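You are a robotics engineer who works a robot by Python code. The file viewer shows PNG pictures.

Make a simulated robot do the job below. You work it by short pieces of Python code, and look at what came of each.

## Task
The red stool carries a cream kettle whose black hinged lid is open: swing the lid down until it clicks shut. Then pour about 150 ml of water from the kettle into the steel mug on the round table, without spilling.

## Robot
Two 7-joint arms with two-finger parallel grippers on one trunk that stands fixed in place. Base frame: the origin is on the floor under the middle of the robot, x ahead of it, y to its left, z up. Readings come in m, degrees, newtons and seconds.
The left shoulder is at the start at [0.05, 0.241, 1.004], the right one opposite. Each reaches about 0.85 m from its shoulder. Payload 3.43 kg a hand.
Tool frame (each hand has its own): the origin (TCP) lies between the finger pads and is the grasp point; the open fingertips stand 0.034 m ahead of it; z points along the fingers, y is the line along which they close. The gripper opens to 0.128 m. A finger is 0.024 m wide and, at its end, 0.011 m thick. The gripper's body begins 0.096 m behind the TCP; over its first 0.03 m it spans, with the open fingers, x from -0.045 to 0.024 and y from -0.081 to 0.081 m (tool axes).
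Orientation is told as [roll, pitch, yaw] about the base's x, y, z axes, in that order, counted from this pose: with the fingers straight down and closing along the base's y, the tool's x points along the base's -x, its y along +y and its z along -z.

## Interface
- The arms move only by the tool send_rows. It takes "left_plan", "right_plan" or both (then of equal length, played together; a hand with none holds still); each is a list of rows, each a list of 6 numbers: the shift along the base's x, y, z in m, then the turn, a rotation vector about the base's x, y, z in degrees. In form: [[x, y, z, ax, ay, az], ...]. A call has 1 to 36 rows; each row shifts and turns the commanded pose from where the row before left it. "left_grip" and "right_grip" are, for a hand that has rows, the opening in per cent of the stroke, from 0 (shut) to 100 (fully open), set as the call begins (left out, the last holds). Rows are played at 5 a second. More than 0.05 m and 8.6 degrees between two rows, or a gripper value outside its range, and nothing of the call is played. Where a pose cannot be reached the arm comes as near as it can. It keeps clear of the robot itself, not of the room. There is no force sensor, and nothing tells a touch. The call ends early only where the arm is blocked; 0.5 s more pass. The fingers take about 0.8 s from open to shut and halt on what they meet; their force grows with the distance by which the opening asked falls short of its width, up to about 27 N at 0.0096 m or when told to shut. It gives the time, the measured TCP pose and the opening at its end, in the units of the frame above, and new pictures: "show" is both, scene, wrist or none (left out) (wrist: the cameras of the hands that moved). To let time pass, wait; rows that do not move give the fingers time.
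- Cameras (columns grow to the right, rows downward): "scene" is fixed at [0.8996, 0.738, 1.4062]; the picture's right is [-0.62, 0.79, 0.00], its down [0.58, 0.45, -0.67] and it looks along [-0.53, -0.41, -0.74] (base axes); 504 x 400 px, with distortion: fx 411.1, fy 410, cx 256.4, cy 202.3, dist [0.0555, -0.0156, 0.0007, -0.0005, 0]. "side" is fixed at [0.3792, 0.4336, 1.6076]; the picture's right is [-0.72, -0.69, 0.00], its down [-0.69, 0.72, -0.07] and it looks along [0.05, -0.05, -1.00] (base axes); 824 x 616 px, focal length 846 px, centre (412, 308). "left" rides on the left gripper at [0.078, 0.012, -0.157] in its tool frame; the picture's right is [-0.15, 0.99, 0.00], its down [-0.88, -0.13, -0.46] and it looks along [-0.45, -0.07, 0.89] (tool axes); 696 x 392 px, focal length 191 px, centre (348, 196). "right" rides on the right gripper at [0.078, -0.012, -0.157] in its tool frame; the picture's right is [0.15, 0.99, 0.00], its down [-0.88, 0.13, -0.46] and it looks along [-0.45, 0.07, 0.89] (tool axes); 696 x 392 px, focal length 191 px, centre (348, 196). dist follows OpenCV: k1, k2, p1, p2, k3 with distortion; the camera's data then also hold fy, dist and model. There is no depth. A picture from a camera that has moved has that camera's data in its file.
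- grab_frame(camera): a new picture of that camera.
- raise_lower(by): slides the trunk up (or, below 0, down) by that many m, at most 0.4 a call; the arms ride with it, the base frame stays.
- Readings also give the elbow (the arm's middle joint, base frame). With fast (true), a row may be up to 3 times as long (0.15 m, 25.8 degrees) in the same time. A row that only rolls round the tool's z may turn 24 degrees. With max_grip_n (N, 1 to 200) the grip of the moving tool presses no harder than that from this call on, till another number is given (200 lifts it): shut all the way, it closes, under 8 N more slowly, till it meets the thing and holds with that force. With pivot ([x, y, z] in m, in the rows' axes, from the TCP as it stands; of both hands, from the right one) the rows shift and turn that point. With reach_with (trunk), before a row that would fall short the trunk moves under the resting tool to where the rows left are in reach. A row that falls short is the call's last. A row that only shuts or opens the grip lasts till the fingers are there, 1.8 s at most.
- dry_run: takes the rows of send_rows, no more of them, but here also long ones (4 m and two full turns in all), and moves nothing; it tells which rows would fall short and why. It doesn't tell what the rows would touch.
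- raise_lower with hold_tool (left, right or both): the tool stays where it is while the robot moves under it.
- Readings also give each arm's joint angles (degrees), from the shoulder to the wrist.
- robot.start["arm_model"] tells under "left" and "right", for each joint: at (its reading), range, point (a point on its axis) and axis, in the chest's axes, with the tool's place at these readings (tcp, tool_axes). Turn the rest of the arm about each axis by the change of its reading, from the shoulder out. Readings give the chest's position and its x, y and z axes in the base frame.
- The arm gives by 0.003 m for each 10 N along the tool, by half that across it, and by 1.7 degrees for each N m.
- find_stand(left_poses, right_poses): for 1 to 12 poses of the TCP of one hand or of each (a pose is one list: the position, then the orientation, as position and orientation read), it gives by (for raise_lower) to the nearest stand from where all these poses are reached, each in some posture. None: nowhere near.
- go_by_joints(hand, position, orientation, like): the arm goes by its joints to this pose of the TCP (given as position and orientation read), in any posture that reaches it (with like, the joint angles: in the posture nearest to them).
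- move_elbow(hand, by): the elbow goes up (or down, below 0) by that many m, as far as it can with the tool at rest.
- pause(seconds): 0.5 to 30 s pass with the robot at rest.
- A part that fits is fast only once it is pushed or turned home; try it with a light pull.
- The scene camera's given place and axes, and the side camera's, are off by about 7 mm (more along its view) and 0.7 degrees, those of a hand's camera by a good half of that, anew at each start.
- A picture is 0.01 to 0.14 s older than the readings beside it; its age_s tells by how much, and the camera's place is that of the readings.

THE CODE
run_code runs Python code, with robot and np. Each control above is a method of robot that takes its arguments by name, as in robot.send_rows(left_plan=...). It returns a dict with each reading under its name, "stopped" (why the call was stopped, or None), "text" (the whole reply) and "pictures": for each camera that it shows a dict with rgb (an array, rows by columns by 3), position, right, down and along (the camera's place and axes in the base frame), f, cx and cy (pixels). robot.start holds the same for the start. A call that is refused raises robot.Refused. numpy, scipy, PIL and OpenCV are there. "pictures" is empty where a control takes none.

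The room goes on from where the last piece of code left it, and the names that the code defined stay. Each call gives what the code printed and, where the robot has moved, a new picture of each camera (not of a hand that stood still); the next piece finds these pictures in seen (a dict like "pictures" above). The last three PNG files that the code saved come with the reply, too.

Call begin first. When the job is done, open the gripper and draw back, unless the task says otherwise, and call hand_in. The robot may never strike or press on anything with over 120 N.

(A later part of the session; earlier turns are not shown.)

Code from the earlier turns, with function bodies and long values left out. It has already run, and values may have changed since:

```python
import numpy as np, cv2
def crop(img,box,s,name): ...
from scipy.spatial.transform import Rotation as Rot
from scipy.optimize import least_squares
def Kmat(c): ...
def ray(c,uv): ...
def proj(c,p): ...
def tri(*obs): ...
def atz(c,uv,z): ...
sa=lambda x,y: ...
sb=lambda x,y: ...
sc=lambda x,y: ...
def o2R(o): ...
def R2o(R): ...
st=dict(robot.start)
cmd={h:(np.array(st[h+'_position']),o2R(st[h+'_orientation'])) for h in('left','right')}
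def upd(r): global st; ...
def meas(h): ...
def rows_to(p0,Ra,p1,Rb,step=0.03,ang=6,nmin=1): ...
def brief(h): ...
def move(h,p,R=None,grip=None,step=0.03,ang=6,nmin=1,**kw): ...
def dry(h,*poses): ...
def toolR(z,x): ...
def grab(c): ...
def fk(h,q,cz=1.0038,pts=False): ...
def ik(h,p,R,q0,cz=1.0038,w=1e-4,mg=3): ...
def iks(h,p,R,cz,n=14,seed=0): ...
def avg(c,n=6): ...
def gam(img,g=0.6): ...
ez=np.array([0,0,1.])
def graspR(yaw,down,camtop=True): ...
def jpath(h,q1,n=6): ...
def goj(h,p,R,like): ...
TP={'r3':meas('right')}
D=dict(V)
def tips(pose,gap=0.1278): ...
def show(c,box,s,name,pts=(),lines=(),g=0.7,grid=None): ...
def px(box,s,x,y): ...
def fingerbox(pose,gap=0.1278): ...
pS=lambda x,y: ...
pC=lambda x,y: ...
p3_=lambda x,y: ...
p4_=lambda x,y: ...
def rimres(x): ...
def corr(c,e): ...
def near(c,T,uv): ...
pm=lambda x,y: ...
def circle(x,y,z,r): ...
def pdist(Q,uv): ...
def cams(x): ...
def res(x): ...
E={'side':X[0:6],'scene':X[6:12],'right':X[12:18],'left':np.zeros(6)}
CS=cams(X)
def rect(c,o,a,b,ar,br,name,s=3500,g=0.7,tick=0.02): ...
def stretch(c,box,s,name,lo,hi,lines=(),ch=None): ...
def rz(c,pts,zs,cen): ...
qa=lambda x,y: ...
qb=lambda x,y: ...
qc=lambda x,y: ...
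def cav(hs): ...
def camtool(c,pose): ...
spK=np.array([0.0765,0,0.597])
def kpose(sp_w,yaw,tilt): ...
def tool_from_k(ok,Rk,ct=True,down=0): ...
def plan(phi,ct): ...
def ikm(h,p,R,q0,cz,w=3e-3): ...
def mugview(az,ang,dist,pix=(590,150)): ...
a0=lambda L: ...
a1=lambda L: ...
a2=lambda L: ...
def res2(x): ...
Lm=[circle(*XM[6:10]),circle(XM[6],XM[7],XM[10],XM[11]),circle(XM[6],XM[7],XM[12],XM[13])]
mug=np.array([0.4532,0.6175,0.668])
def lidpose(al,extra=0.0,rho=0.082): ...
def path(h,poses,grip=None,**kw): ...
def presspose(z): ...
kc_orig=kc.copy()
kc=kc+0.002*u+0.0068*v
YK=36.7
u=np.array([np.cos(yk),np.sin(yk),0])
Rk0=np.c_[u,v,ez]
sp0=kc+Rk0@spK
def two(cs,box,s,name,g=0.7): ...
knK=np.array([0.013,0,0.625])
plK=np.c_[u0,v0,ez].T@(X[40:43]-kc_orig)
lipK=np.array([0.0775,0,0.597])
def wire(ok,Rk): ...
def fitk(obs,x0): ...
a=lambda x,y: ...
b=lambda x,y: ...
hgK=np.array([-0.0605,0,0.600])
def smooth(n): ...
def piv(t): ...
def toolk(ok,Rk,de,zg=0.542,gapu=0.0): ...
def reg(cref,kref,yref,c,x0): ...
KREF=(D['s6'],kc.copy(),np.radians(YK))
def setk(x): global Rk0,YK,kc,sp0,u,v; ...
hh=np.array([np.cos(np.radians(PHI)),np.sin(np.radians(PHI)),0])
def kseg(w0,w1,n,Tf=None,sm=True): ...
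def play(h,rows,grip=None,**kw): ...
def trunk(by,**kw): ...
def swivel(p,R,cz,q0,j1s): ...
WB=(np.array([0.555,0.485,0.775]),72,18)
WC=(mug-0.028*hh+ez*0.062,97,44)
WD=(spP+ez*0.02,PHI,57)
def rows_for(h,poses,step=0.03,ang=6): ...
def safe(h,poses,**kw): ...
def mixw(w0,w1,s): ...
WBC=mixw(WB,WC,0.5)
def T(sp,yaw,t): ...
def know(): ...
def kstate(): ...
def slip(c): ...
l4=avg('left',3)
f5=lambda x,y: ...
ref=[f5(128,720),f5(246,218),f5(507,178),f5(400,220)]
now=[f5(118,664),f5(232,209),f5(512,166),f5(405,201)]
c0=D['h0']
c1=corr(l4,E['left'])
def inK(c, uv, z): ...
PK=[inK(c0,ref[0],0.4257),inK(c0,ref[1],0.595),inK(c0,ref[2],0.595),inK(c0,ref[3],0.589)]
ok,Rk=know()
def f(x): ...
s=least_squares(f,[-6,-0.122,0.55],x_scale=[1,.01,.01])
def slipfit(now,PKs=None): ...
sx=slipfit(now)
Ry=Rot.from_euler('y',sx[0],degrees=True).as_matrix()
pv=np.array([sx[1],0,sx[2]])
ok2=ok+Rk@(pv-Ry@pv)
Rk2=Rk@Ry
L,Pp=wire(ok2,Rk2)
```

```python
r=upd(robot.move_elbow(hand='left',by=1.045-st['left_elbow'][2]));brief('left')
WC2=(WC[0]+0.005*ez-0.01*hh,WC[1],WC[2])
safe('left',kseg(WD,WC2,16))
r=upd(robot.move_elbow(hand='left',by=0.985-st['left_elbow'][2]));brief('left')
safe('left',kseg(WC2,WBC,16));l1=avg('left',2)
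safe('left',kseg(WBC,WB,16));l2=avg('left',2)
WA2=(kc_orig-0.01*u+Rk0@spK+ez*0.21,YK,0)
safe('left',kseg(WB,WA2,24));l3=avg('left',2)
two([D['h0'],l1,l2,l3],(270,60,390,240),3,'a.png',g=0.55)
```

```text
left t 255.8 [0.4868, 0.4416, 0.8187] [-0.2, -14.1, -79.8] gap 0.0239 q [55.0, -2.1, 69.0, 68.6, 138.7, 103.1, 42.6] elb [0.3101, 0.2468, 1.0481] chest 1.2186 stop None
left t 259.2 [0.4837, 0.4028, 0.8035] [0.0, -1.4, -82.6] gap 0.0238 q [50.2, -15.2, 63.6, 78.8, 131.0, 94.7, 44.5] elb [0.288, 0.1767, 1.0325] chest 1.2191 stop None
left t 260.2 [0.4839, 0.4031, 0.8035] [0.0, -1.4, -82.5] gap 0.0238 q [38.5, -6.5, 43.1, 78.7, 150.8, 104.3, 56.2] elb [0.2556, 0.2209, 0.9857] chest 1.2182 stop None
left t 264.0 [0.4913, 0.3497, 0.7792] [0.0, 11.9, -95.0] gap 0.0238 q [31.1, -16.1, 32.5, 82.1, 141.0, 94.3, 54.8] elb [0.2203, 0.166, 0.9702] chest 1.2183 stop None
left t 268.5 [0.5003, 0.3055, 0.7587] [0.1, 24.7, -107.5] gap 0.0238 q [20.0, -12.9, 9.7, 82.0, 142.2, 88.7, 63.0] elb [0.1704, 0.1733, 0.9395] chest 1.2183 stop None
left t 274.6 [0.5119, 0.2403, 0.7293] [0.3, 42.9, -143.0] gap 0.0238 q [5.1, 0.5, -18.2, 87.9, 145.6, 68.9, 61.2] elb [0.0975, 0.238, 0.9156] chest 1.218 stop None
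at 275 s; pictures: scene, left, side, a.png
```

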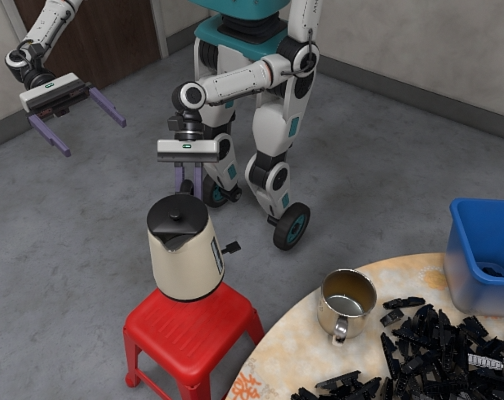

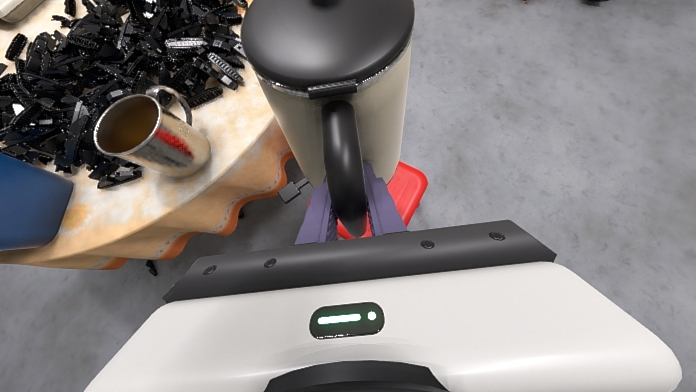

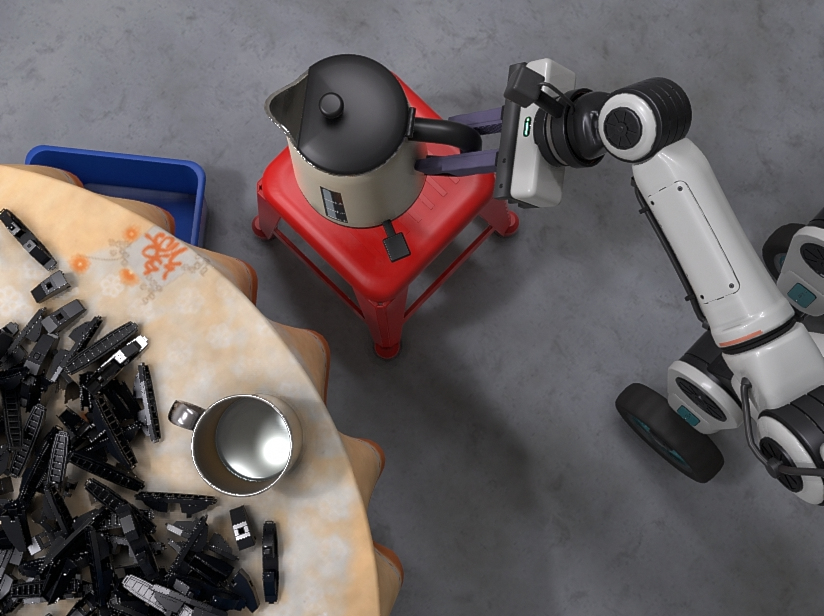

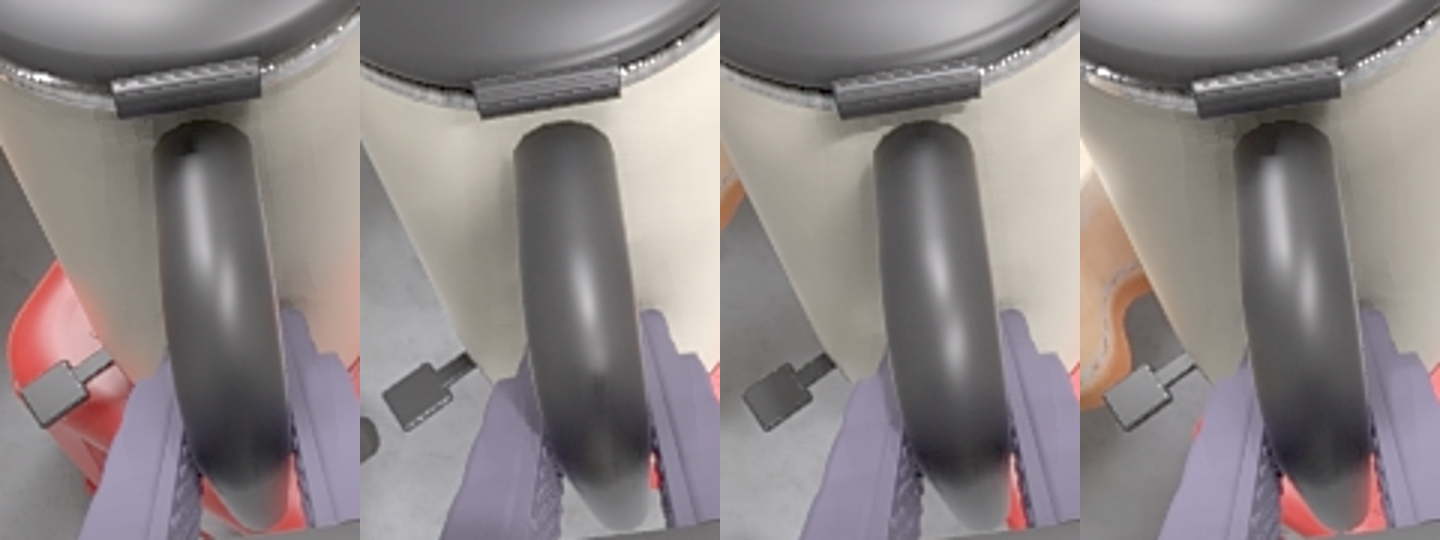

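```python
trunk(-0.18)
kt=kc_orig-0.01*u
Gd=T(kt+Rk0@spK,YK,0)
move('left',Gd[0]+0.008*ez,Gd[1],step=0.004)
for k in range(4):
    play('left',[[0,0,-0.001,0,0,0]]*3);p,R=meas('left')
    print(k,p[2],(p-cmd['left'][0])*1000,Rk0.T@Rot.from_matrix(R@cmd['left'][1].T).as_rotvec(degrees=True))
two([corr(avg('right',2),E['right'])],(280,90,400,230),6,'a.png')
```

```text
left t 277.4 [0.5112, 0.2413, 0.5499] [0.2, 42.9, -143.1] gap 0.0238 q [5.0, 0.5, -18.1, 87.9, 145.5, 68.8, 61.2] elb [0.0966, 0.2392, 0.7324] chest 1.0385 stop None
left t 278.8 [0.51, 0.2391, 0.5316] [0.8, 42.7, -142.0] gap 0.0238 q [5.3, -0.1, -17.9, 83.6, 144.3, 65.8, 64.0] elb [0.0971, 0.2359, 0.734] chest 1.0385 stop None
0 0.5269 [ 0.303  -1.3352  1.2   ] [-0.2953  0.0954  0.5285]
1 0.5251 [-1.097  -1.8352  2.4   ] [-0.3668 -0.0051  0.2603]
2 0.5221 [ 0.303  -1.7352  2.4   ] [-0.1396 -0.5019  0.3635]
3 0.5221 [ 0.203  -0.7352  5.4   ] [ 0.1559 -0.8983  0.437 ]
at 282 s; pictures: scene, right, left, side, a.png
```

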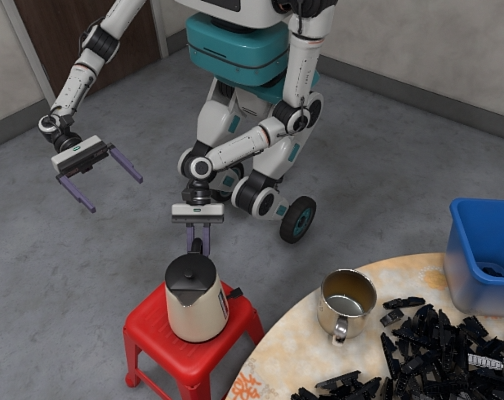

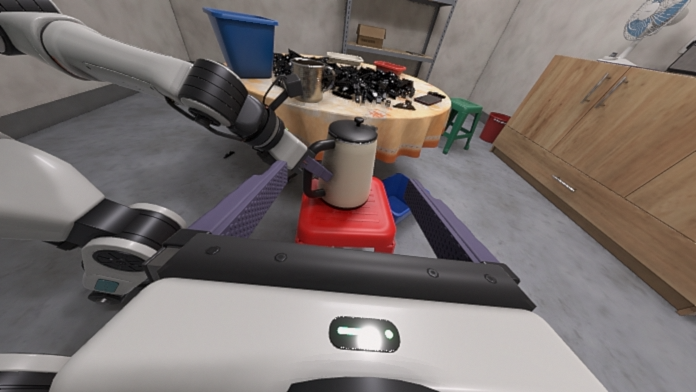

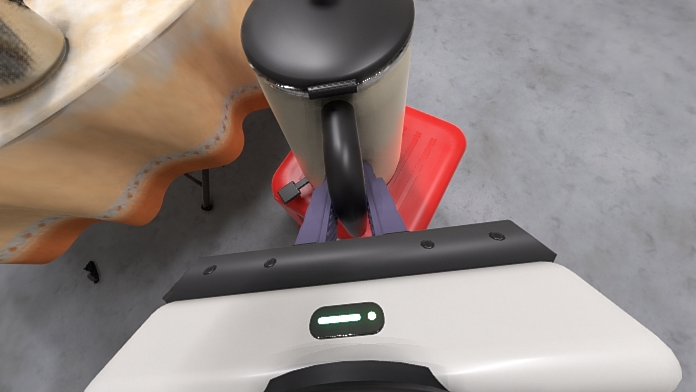

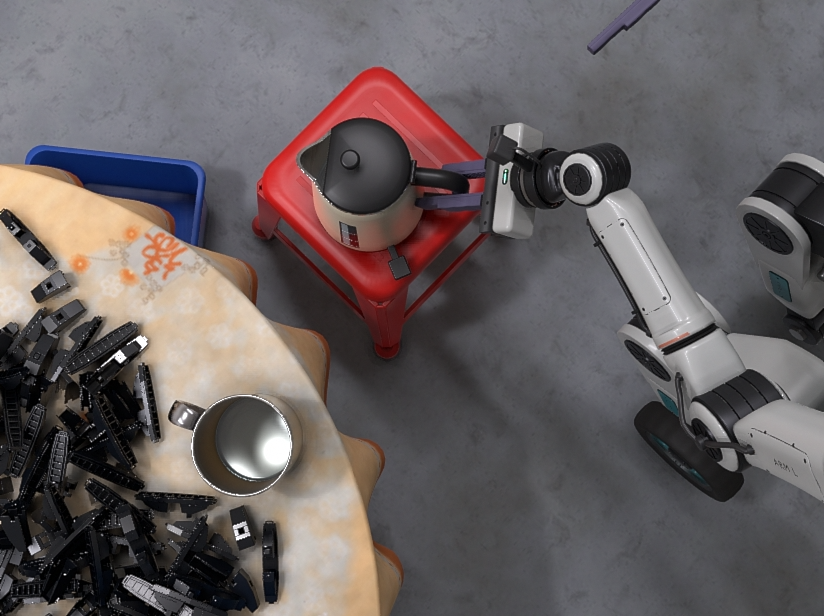

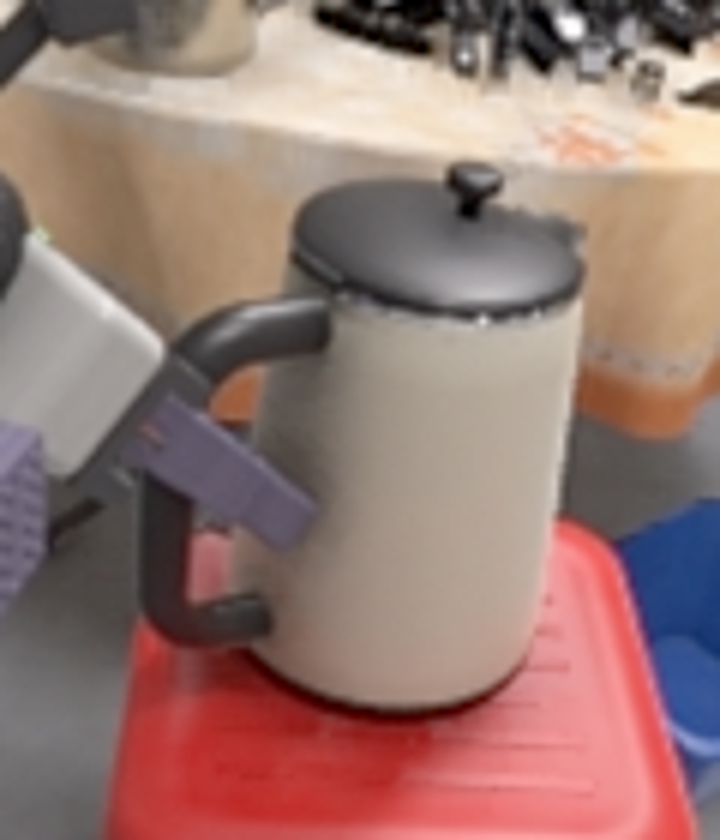

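```python
play('left',[[0,0,0.001,0,0,0]]*2)
play('left',[[0]*6]*3,grip=20);play('left',[[0]*6]*3,grip=42)
p,R=cmd['left'];move('left',p-0.012*u,R,step=0.004)
x=reg(*KREF,corr(avg('side',3),E['side']),[kt[0],kt[1],np.radians(YK)]);print(x,np.degrees(x[2]));setk(x)
DE=48;gR=graspR(0,DE);d=np.radians(DE)
corner=np.array([-0.0765,0,0.4325]);tipc=corner-0.012*gR[:,0];gp=tipc-0.034*gR[:,2];print(gp,tipc)
cz=1.222
def wr(w): p,R=T(*w);return p-0.236*R[:,2]
for phi in(95,110):
  hh=np.array([np.cos(np.radians(phi)),np.sin(np.radians(phi)),0]);spP=mug-0.02*hh+ez*0.024
  for nm,w,js in(('C',(mug-0.028*hh+ez*0.062,phi-3,44),np.arange(60,15,-7)),('D',(spP+ez*0.02,phi,57),np.arange(68,25,-8)),('E',(spP,phi,68),np.arange(76,35,-8)),('G',(spP,phi,78),np.arange(76,35,-8))):
    print(phi,nm,wr(w))
    for q in swivel(*T(*w),cz,[js[0],-18,js[0]+15,80,120,90,45],js):print('  ',q)
```

```text
left t 286.9 [0.5034, 0.2315, 0.5194] [0.8, 43.1, -142.4] gap 0.0536 q [4.0, -1.0, -18.3, 82.3, 141.8, 64.1, 66.1] elb [0.0904, 0.2311, 0.7313] chest 1.0386 stop None
[0.5921 0.301  0.6442] 36.91090273622621
[-0.1082  0.      0.4497] [-0.0854  0.      0.4245]
95 C [0.4636 0.3628 0.9882]
   [ 60. -25.  89.  81. 117.  76.  33.]
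   [ 53. -25.  78.  81. 124.  82.  36.]
   [ 46. -23.  68.  81. 131.  87.  40.]
   [ 39. -19.  56.  81. 140.  93.  46.]
   [ 32. -13.  43.  81. 151.  98.  53.]
   [ 25.  -4.  28.  81. 167. 102.  65.]
95 D [0.4691 0.4352 1.0146]
   [ 68. -14.  97.  75. 116.  87.  29.]
   [ 60. -14.  84.  75. 126.  94.  33.]
   [ 52. -13.  72.  75. 137. 100.  38.]
   [ 44.  -9.  59.  75. 150. 105.  45.]
   [ 36.  -3.  45.  75. 166. 109.  56.]
   [ 28.   8.  26.  75. 189. 110.  71.]
95 E [0.4639 0.4957 1.0202]
   [ 76.  -3. 109.  69. 107.  91.  23.]
   [ 68.  -5.  96.  69. 120.  98.  27.]
   [ 60.  -5.  84.  69. 133. 105.  32.]
   [ 52.  -3.  71.  69. 147. 110.  38.]
   [ 44.   1.  57.  69. 164. 114.  47.]
   [ 36.   8.  42.  69. 184. 115.  59.]
95 G [0.4588 0.554  1.0329]
   [ 76.   7. 108.  60. 109. 102.  24.]
   [ 68.   6.  95.  60. 124. 109.  28.]
   [ 60.   6.  81.  60. 141. 115.  34.]
   [ 52.   8.  67.  60. 159. 120.  42.]
   [ 44.  13.  53.  60. 181. 121.  53.]
   [ 36.  21.  35.  60. 207. 119.  66.]
110 C [0.5291 0.3742 0.9882]
   [ 60. -15.  82.  59. 117.  76.  61.]
   [ 53. -13.  68.  59. 129.  82.  65.]
   [ 46.  -9.  52.  59. 143.  88.  71.]
   [ 39.  -1.  32.  59. 161.  93.  80.]
110 D [0.5158 0.4455 1.0146]
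   [ 68.  -7.  94.  59. 118.  83.  52.]
   [ 60.  -7.  78.  59. 132.  89.  57.]
   [ 52.  -4.  62.  59. 148.  95.  64.]
   [ 44.   2.  44.  59. 166.  99.  73.]
   [ 36.  15.  17.  59. 197.  98.  89.]
110 E [0.495  0.5026 1.0202]
   [ 76.   2. 110.  57. 111.  85.  43.]
   [ 68.   0.  94.  57. 126.  92.  47.]
   [ 60.   1.  79.  57. 142.  98.  53.]
   [ 52.   3.  64.  57. 159. 102.  61.]
   [ 44.   9.  46.  57. 179. 104.  71.]
   [ 36.  20.  22.  57. 208. 101.  85.]
110 G [0.475  0.5576 1.0329]
   [ 76.  10. 109.  53. 116.  96.  41.]
   [ 68.   8.  94.  53. 133. 102.  46.]
   [ 60.   9.  79.  53. 151. 107.  52.]
   [ 52.  11.  63.  53. 171. 110.  61.]
   [ 44.  17.  45.  53. 194. 110.  72.]
   [ 36.  28.  20.  53. 225. 103.  84.]
at 287 s; pictures: scene, left, side
```

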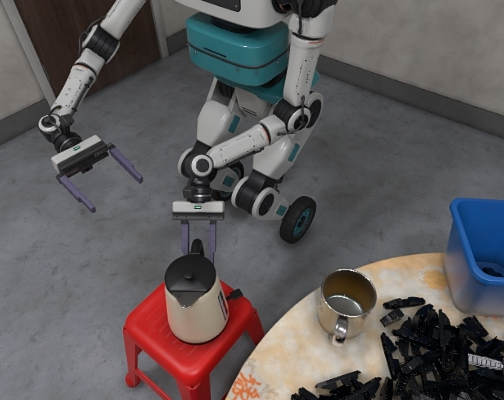

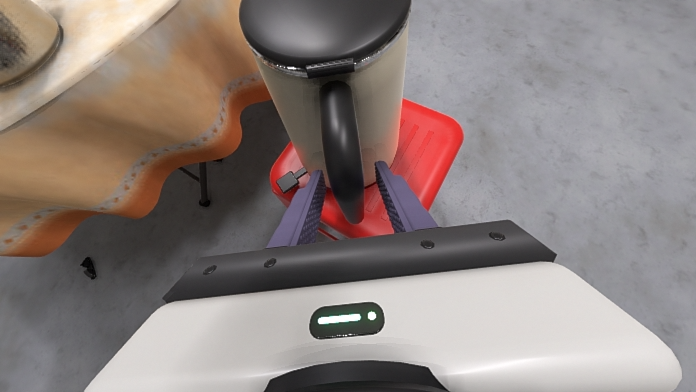

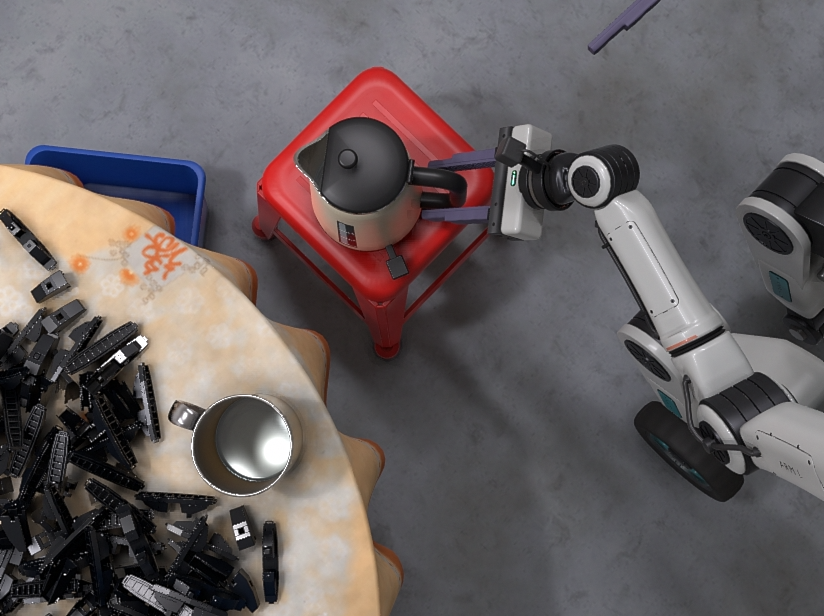

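```python
PHI=108;hh=np.array([np.cos(np.radians(PHI)),np.sin(np.radians(PHI)),0]);spP=mug-0.02*hh+ez*0.024
G=T(sp0,YK,0)
p=G[0]-0.012*u;p[2]=cmd['left'][0][2];move('left',p,G[1],step=0.005,nmin=3)
trunk(-0.052)
move('left',G[0]-0.008*u+0.002*ez,G[1],step=0.004);upd(robot.pause(seconds=0.5))
p,R=meas('left');print('tcp in kettle frame',Rk0.T@(p-kc))
D['l13']=corr(avg('left',3),E['left']);D['r13']=corr(avg('right',3),E['right']);L,Pp=wire(kc,Rk0)
show(D['l13'],(230,0,460,250),4,'a.png',lines=L[1:],pts=Pp[1:2]);show(D['r13'],(250,70,400,230),6,'b.png')
```

```text
left t 287.9 [0.4966, 0.2287, 0.5194] [0.0, 42.0, -142.7] gap 0.0536 q [3.4, -1.4, -18.3, 83.3, 142.4, 65.3, 64.9] elb [0.0848, 0.2267, 0.7341] chest 1.0386 stop None
left t 289.1 [0.4959, 0.2282, 0.4678] [0.0, 42.0, -142.7] gap 0.0536 q [3.7, -0.9, -19.0, 83.0, 142.7, 65.5, 65.7] elb [0.0892, 0.2306, 0.68] chest 0.9872 stop None
left t 290.3 [0.5, 0.2303, 0.4519] [0.1, 42.0, -143.1] gap 0.0536 q [4.4, -0.7, -18.7, 79.3, 142.4, 62.5, 67.1] elb [0.0918, 0.2314, 0.6809] chest 0.9872 stop None
tcp in kettle frame [-0.1162 -0.0011  0.4518]
at 291 s; pictures: scene, right, left, side, a.png, b.png
```

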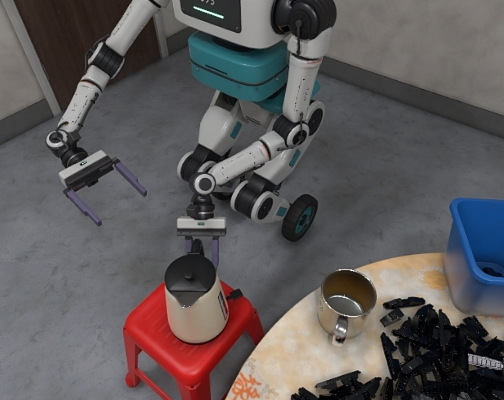

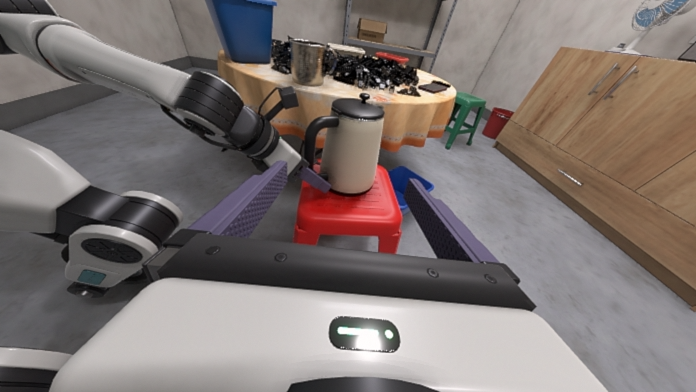

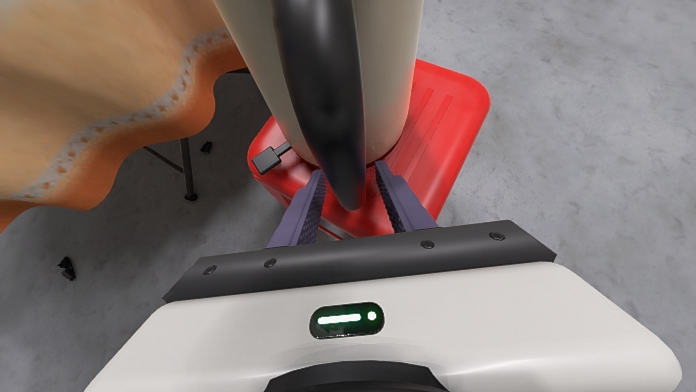

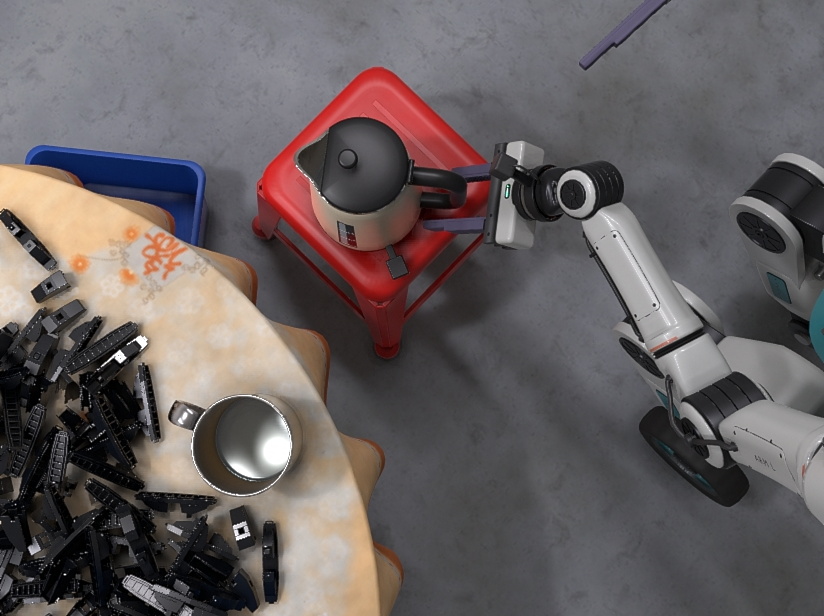

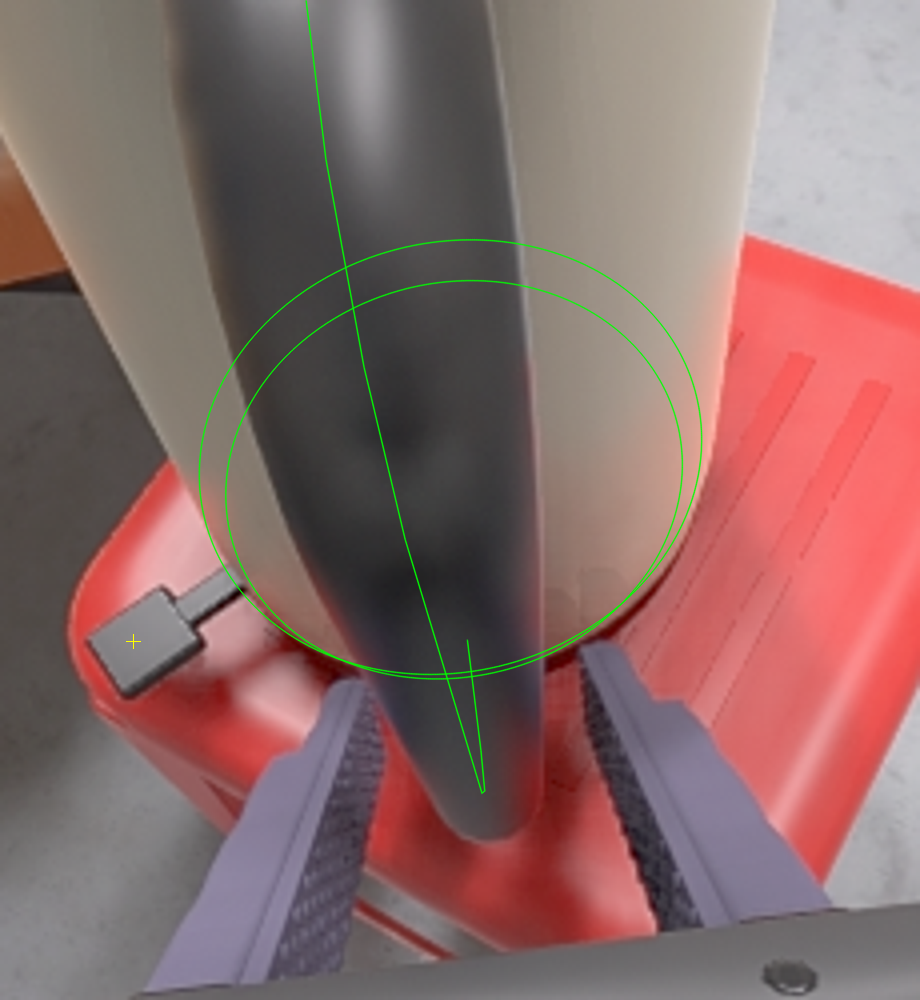

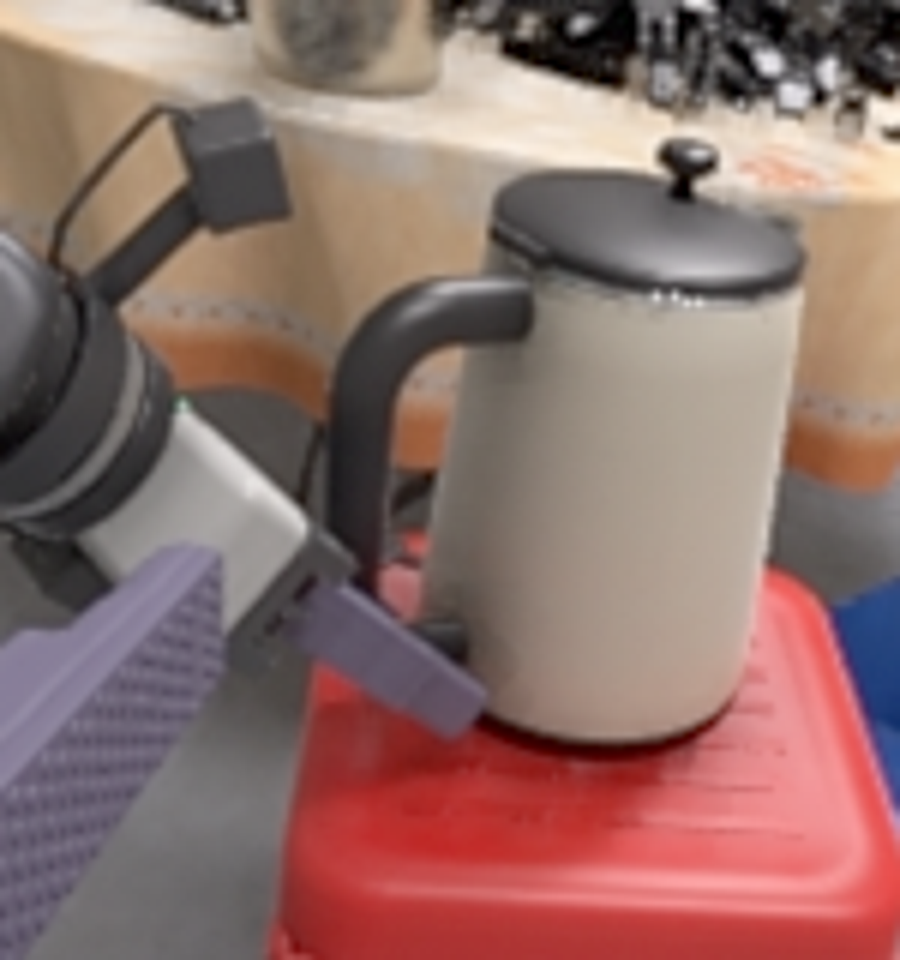

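```python
play('left',[[0]*6]*3,grip=23)
xs=reg(*KREF,corr(avg('side',2),E['side']),[kc[0],kc[1],np.radians(YK)]);print(xs)
for k in range(10):
    play('left',[list(np.r_[0.0008*u,0,0,0])]*2);p,R=meas('left')
    x=reg(*KREF,corr(avg('side',2),E['side']),xs);d=(x[:2]-xs[:2])@u[:2]
    print(k,Rk0.T@(p-kc),'kettle moved',round(d*1000,2),st['left_finger_gap'])
    if d>0.0002:break
play('left',[[0]*6]*4,grip=0,max_grip_n=200);upd(robot.pause(seconds=0.5));brief('left')
TP['grasp3']=meas('left');CMDG3=cmd['left'];CZG=st['chest position'][2]
xg=reg(*KREF,corr(avg('side',2),E['side']),xs);print(xg,xs)
D['h1']=corr(avg('left',4),E['left']);LS=[D['h1']];RS=[corr(avg('right',2),E['right'])]
for k in range(2):
    play('left',[[0,0,0.0015,0,0,0]]*8);upd(robot.pause(seconds=0.7));p,R=meas('left')
    print(k,(p-cmd['left'][0])*1000,Rk0.T@Rot.from_matrix(R@cmd['left'][1].T).as_rotvec(degrees=True),st['left_finger_gap'])
    LS.append(corr(avg('left',3),E['left']));RS.append(corr(avg('right',2),E['right']))
two(LS,(235,0,435,240),2.4,'a.png');two(RS,(270,70,395,215),3.8,'b.png')
```

```text
[0.5921 0.301  0.6439]
0 [-0.1141 -0.0005  0.4503] kettle moved 0.0 0.0297
1 [-0.1122 -0.0003  0.4525] kettle moved -0.0 0.0297
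2 [-0.1106 -0.0021  0.4534] kettle moved -0.0 0.0297
3 [-0.109  -0.0015  0.4531] kettle moved -0.0 0.0297
4 [-0.1072 -0.0001  0.4539] kettle moved -0.0 0.0297
5 [-0.1062  0.0001  0.4519] kettle moved -0.0 0.0297
6 [-0.1063 -0.0001  0.4522] kettle moved 0.01 0.0298
7 [-0.1048 -0.0009  0.4523] kettle moved 0.76 0.0298
left t 298.8 [0.5082, 0.2384, 0.4522] [0.1, 42.0, -143.5] gap 0.0231 q [5.7, -0.2, -17.8, 78.0, 143.7, 61.7, 66.0] elb [0.0985, 0.2356, 0.6841] chest 0.9872 stop None
[0.5934 0.3026 0.6361] [0.5921 0.301  0.6439]
0 [-0.5332  1.2493 -3.1374] [ 0.0033  1.2    -0.3109] 0.0232
1 [-0.1332  0.8493 -0.9374] [-0.2971 -0.0997 -0.3788] 0.0231
at 305 s; pictures: scene, left, side, a.png, b.png
```

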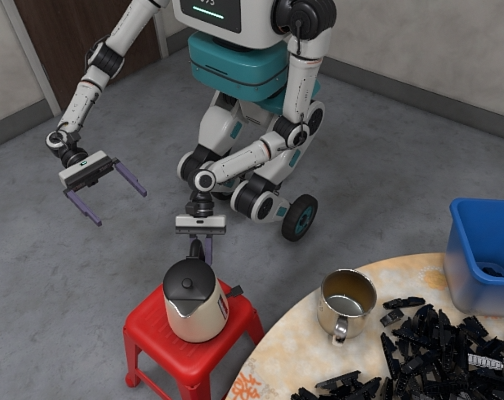

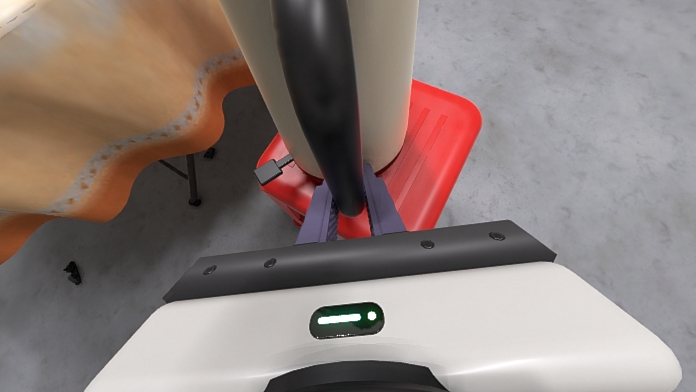

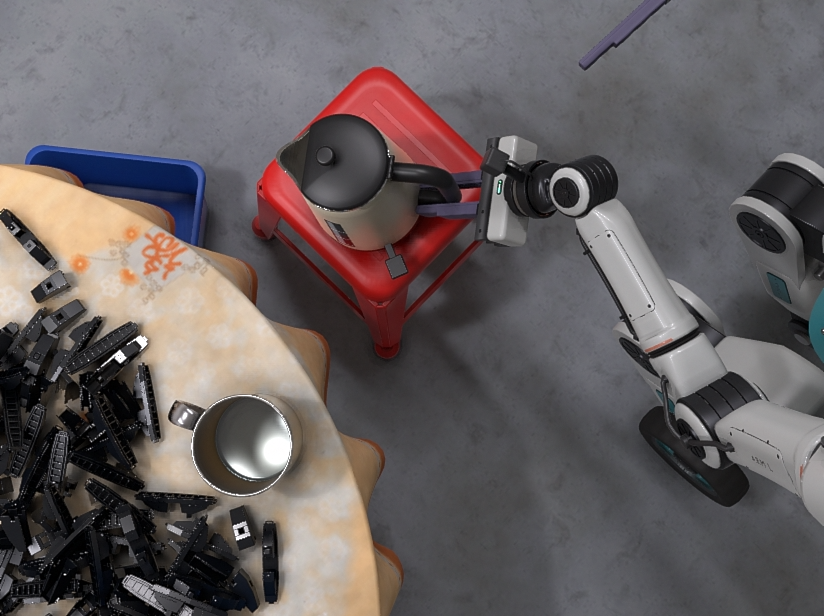

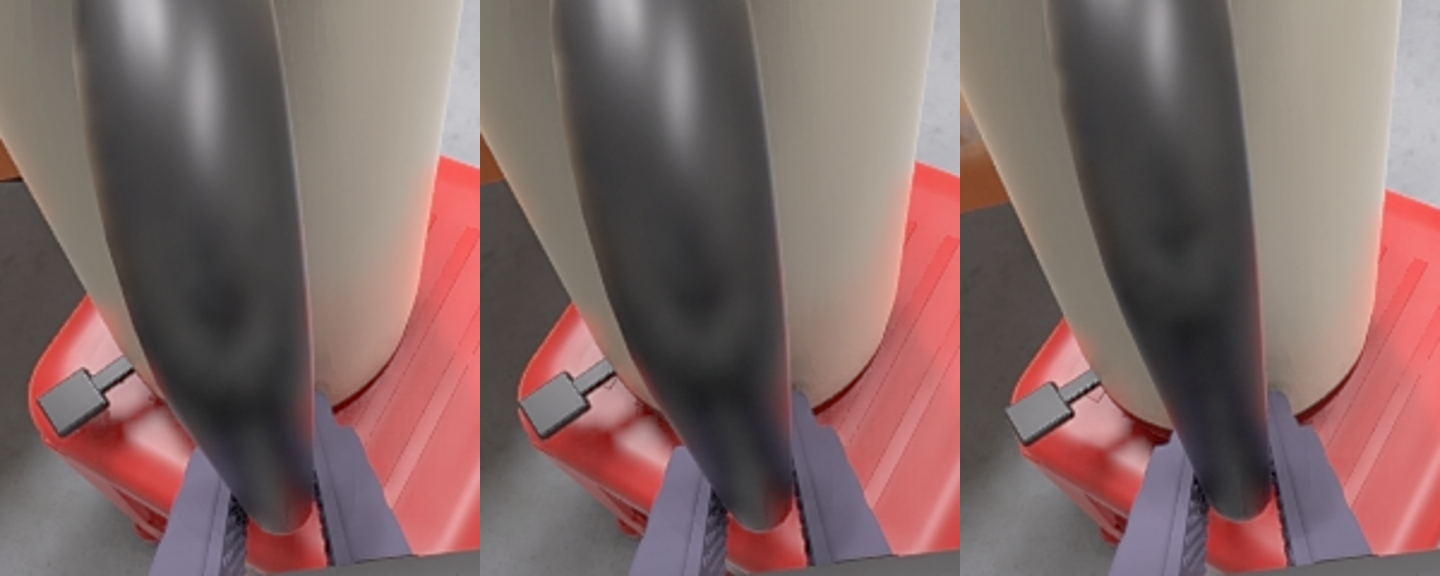

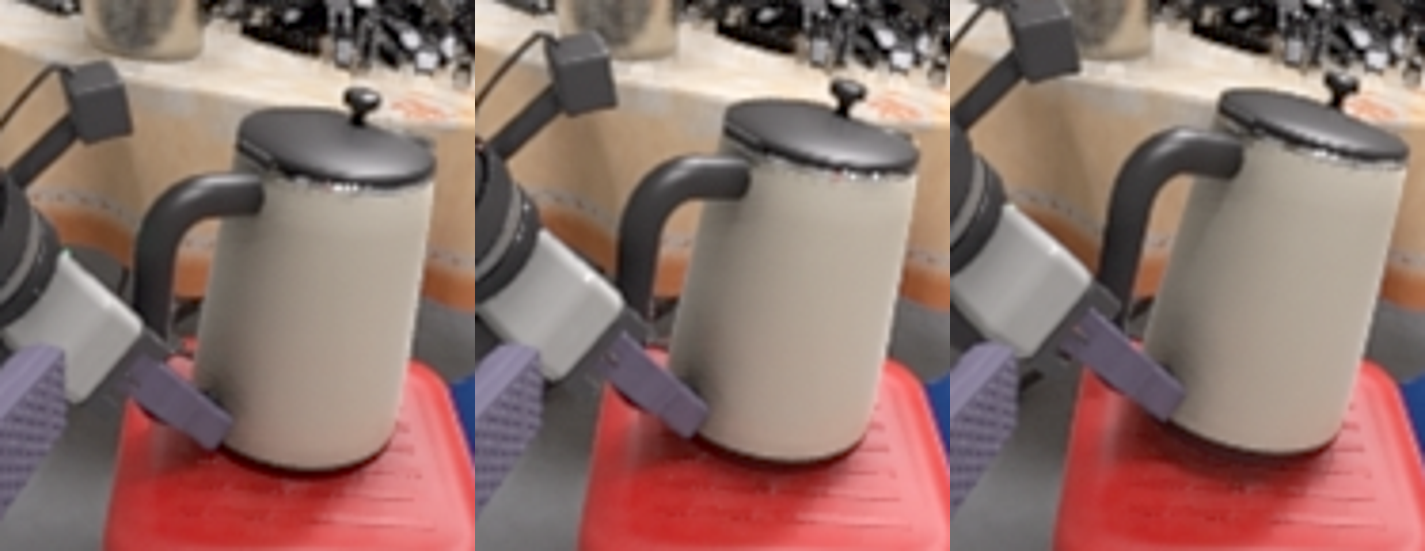

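```python
D['ks']=corr(avg('side',3),E['side']);D['kc']=corr(avg('scene',3),E['scene'])
show(D['ks'],(265,100,485,290),5,'a.png');show(D['kc'],(150,235,260,350),8,'b.png')
two([LS[0],LS[2]],(240,110,400,240),4.5,'c.png',g=0.5)
```

```text
at 305 s; pictures: a.png, b.png, c.png
```

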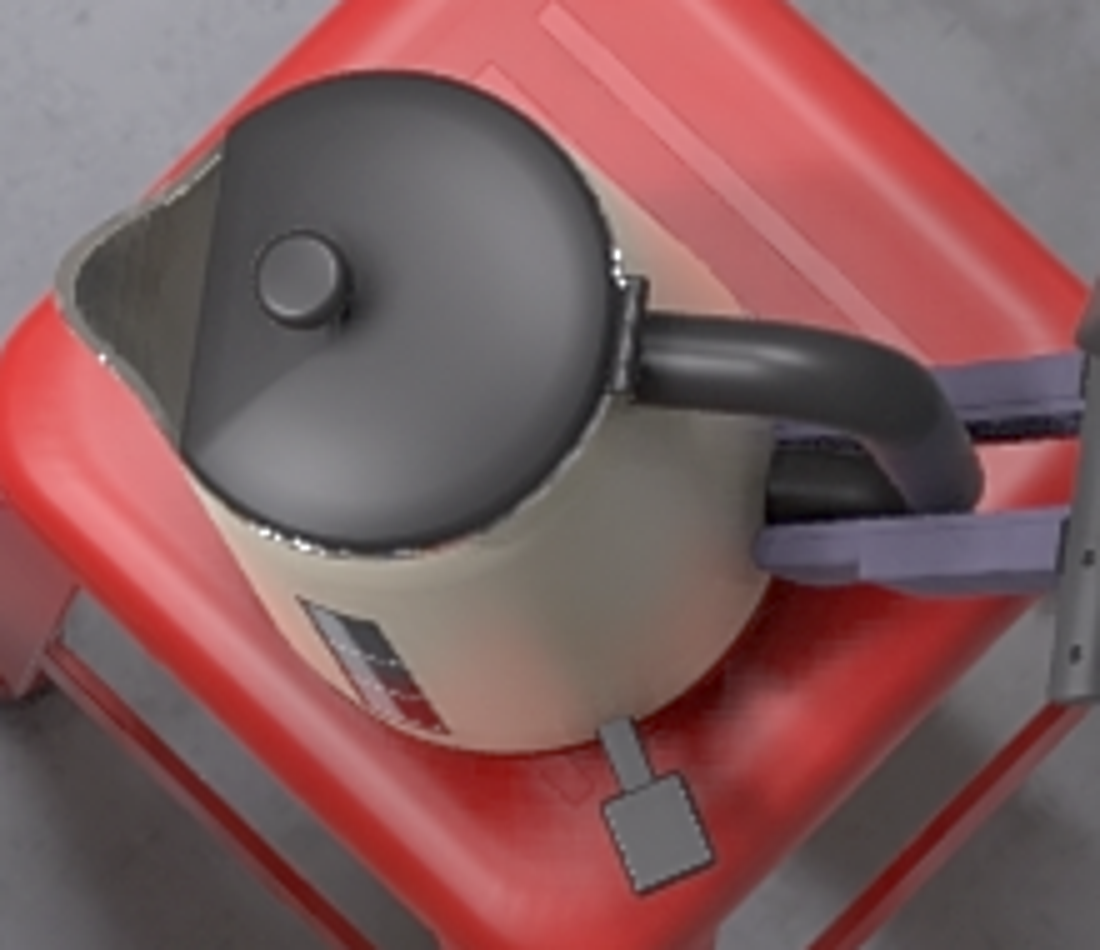

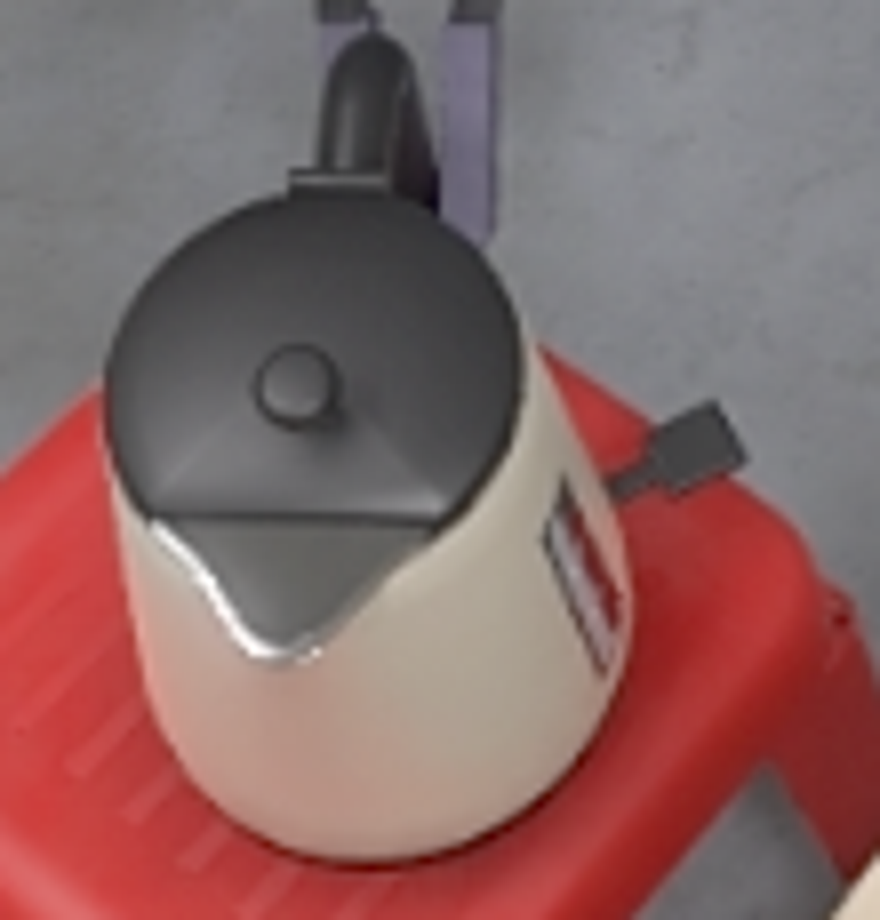

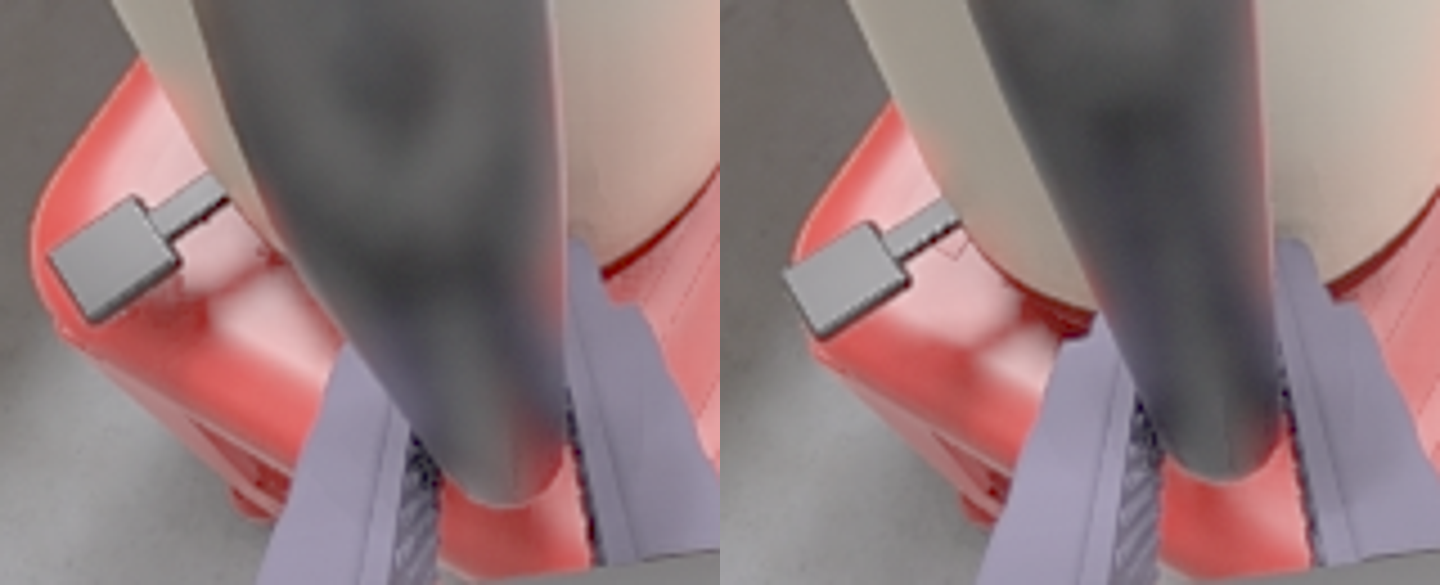

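```python
setk(xg)
a=lambda x,y:px((265,100),5,x,y);b=lambda x,y:px((150,235),8,x,y)
ok,Rk=fitk([(D['ks'],knK,a(299,277)),(D['ks'],lipK,a(62,285)),(D['ks'],plK,a(658,831)),(D['ks'],hgK,a(630,336)),(D['kc'],knK,b(295,385)),(D['kc'],lipK,b(278,658)),(D['kc'],plK,b(697,447)),(D['kc'],hgK,b(340,180))],np.r_[kc[:2],0.53,YK,7,0])
p,R=meas('left');pg,Rg=TP['grasp3']
A0=Rg.T@Rk0;b0=Rg.T@(kc-pg);A1=R.T@Rk;b1=R.T@(ok-p)
M=(A1-A0)[np.ix_([0,2],[0,2])];w=np.linalg.solve(M,(b0-b1)[[0,2]]);print('pivot in kettle frame',w,'tcp',Rk0.T@(pg-kc))
print('front edge',Rk0.T@(ok+Rk@np.array([0.074,0,0.406])-kc))
# in hand camera: plug and handle foot
c0=D['h1'];f=lambda x,y:px((240,110),4.5,x,y)
print(f(115,260),f(846-720,279))
pk=Rk0.T@(atz(c0,f(115,260),0.4257)-kc)
for pv in([-0.125,0,0.49],[-0.125,0,0.46],[-0.074,0,0.435],[-0.11,0,0.445],[-0.125,0,0.435]):
    pv=np.array(pv);Ry=Rot.from_euler('y',6.5,degrees=True).as_matrix();foot=np.array([-0.134,0,0.462])
    print(pv,proj(c0,kc+Rk0@(pv+Ry@(pk-pv)))-proj(c0,kc+Rk0@pk),proj(c0,kc+Rk0@(pv+Ry@(foot-pv)))-proj(c0,kc+Rk0@foot))
print('seen plug',np.array(f(126,279))-f(115,260),'foot dy',(483-508)/4.5)
```

```text
fit [ 0.601   0.3089  0.5293 36.7919  7.287  -0.3568] res [-0.1  0.3  0.5 -0.4  0.   0.5 -0.6 -0.1  0.1 -0.2  0.5 -0.4 -0.7  0.1 -0.4  0.3]
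pivot in kettle frame [-0.1007  0.4494] tcp [-0.1067 -0.0011  0.4522]
front edge [0.0688 0.0001 0.4068]
(265.1666666666667, 167.38888888888889) (267.6111111111111, 171.61111111111111)
[-0.125  0.     0.49 ] [[3.262  8.5733]] [[0.3627 3.6021]]
[-0.125  0.     0.46 ] [[3.3086 5.9361]] [[-0.1328 -0.4952]]
[-0.074  0.     0.435] [[0.8837 1.6149]] [[-1.1431 -5.3119]]
[-0.11   0.     0.445] [[2.6186 4.0129]] [[-0.5495 -2.9244]]
[-0.125  0.     0.435] [[3.3472 3.7574]] [[-0.5406 -3.8674]]
seen plug [2.4444 4.2222] foot dy -5.555555555555555
at 305 s; pictures: none, as the robot has not moved
```

```python
p,R=cmd['left'];move('left',CMDG3[0]-0.002*u+0.001*ez,R,step=0.0015);upd(robot.pause(seconds=0.5))
p,R=meas('left');print((p-cmd['left'][0])*1000,Rk0.T@Rot.from_matrix(R@cmd['left'][1].T).as_rotvec(degrees=True))
print(reg(*KREF,corr(avg('side',2),E['side']),xg))
te=np.array([atz(CS['S'],w,0.565)[:2] for w in[(2,166),(80,188),(165,232),(252,305),(327,408),(362,505),(379,600)]])
s=least_squares(lambda x:np.hypot(*(te-x[:2]).T)-x[2],[0.55,1.0,0.5]);TAB=s.x;print('table',TAB,te)
for w in[(172,215),(256,272),(329,345),(384,458),(402,572)]:
    q=atz(CS['S'],w,0.44);print('skirt',q,np.hypot(*(q[:2]-TAB[:2]))-TAB[2])
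def sidegrip(k,yaw,back=0,sx=1,tilt=0,dz=0):
    ok,Rk=kpose(np.array([k[0],k[1],dz])+Rot.from_euler('z',yaw,degrees=True).apply(spK),yaw,tilt)
    return ok+Rk@np.array([-0.091,0.026+back,0.513]),Rk@toolR([0,-1,0],[sx,0,0])
for k,yaw in(((0.593,0.302),37),((0.597,0.295),45),((0.60,0.275),55),((0.60,0.275),65)):
    for back in(0,0.085):
        p,R=sidegrip(k,yaw,back);w=p-0.236*R[:,2];print(k,yaw,back,p,w,'to table edge',round(np.hypot(*(w[:2]-TAB[:2]))-TAB[2],3))
```

```text
left t 308.3 [0.5074, 0.2366, 0.4556] [0.4, 44.2, -143.1] gap 0.0232 q [4.9, 0.1, -19.2, 78.9, 141.2, 61.6, 68.5] elb [0.0936, 0.2371, 0.6801] chest 0.9881 stop None
[-0.4243 -1.1626  2.8626] [-0.2775 -1.9023 -0.2835]
[0.5944 0.3038 0.6442]
table [0.597  1.088  0.5778] [[0.9142 0.6049]
 [0.8255 0.5569]
 [0.7115 0.5223]
 [0.5714 0.5115]
 [0.4181 0.5366]
 [0.3067 0.5897]
 [0.214  0.6553]]
skirt [0.7618 0.5103 0.44  ] 0.022894679081322256
skirt [0.6229 0.4855 0.44  ] 0.025242206958007274
skirt [0.4809 0.487  0.44  ] 0.03437067586890019
skirt [0.3205 0.5438 0.44  ] 0.03266190445563866
skirt [0.1975 0.6351 0.44  ] 0.02613158125122983
(0.593, 0.302) 37 0 [0.5047 0.268  0.513 ] [0.3626 0.4565 0.513 ] to table edge 0.096
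(0.593, 0.302) 37 0.085 [0.4535 0.3359 0.513 ] [0.3115 0.5244 0.513 ] to table edge 0.054
(0.597, 0.295) 45 0 [0.5143 0.249  0.513 ] [0.3474 0.4159 0.513 ] to table edge 0.139
(0.597, 0.295) 45 0.085 [0.4542 0.3091 0.513 ] [0.2873 0.476  0.513 ] to table edge 0.108
(0.6, 0.275) 55 0 [0.5265 0.2154 0.513 ] [0.3332 0.3507 0.513 ] to table edge 0.205
(0.6, 0.275) 55 0.085 [0.4569 0.2641 0.513 ] [0.2636 0.3995 0.513 ] to table edge 0.187
(0.6, 0.275) 65 0 [0.538  0.2035 0.513 ] [0.3241 0.3033 0.513 ] to table edge 0.253
(0.6, 0.275) 65 0.085 [0.4609 0.2394 0.513 ] [0.2471 0.3392 0.513 ] to table edge 0.249
at 309 s; pictures: scene, left, side
```

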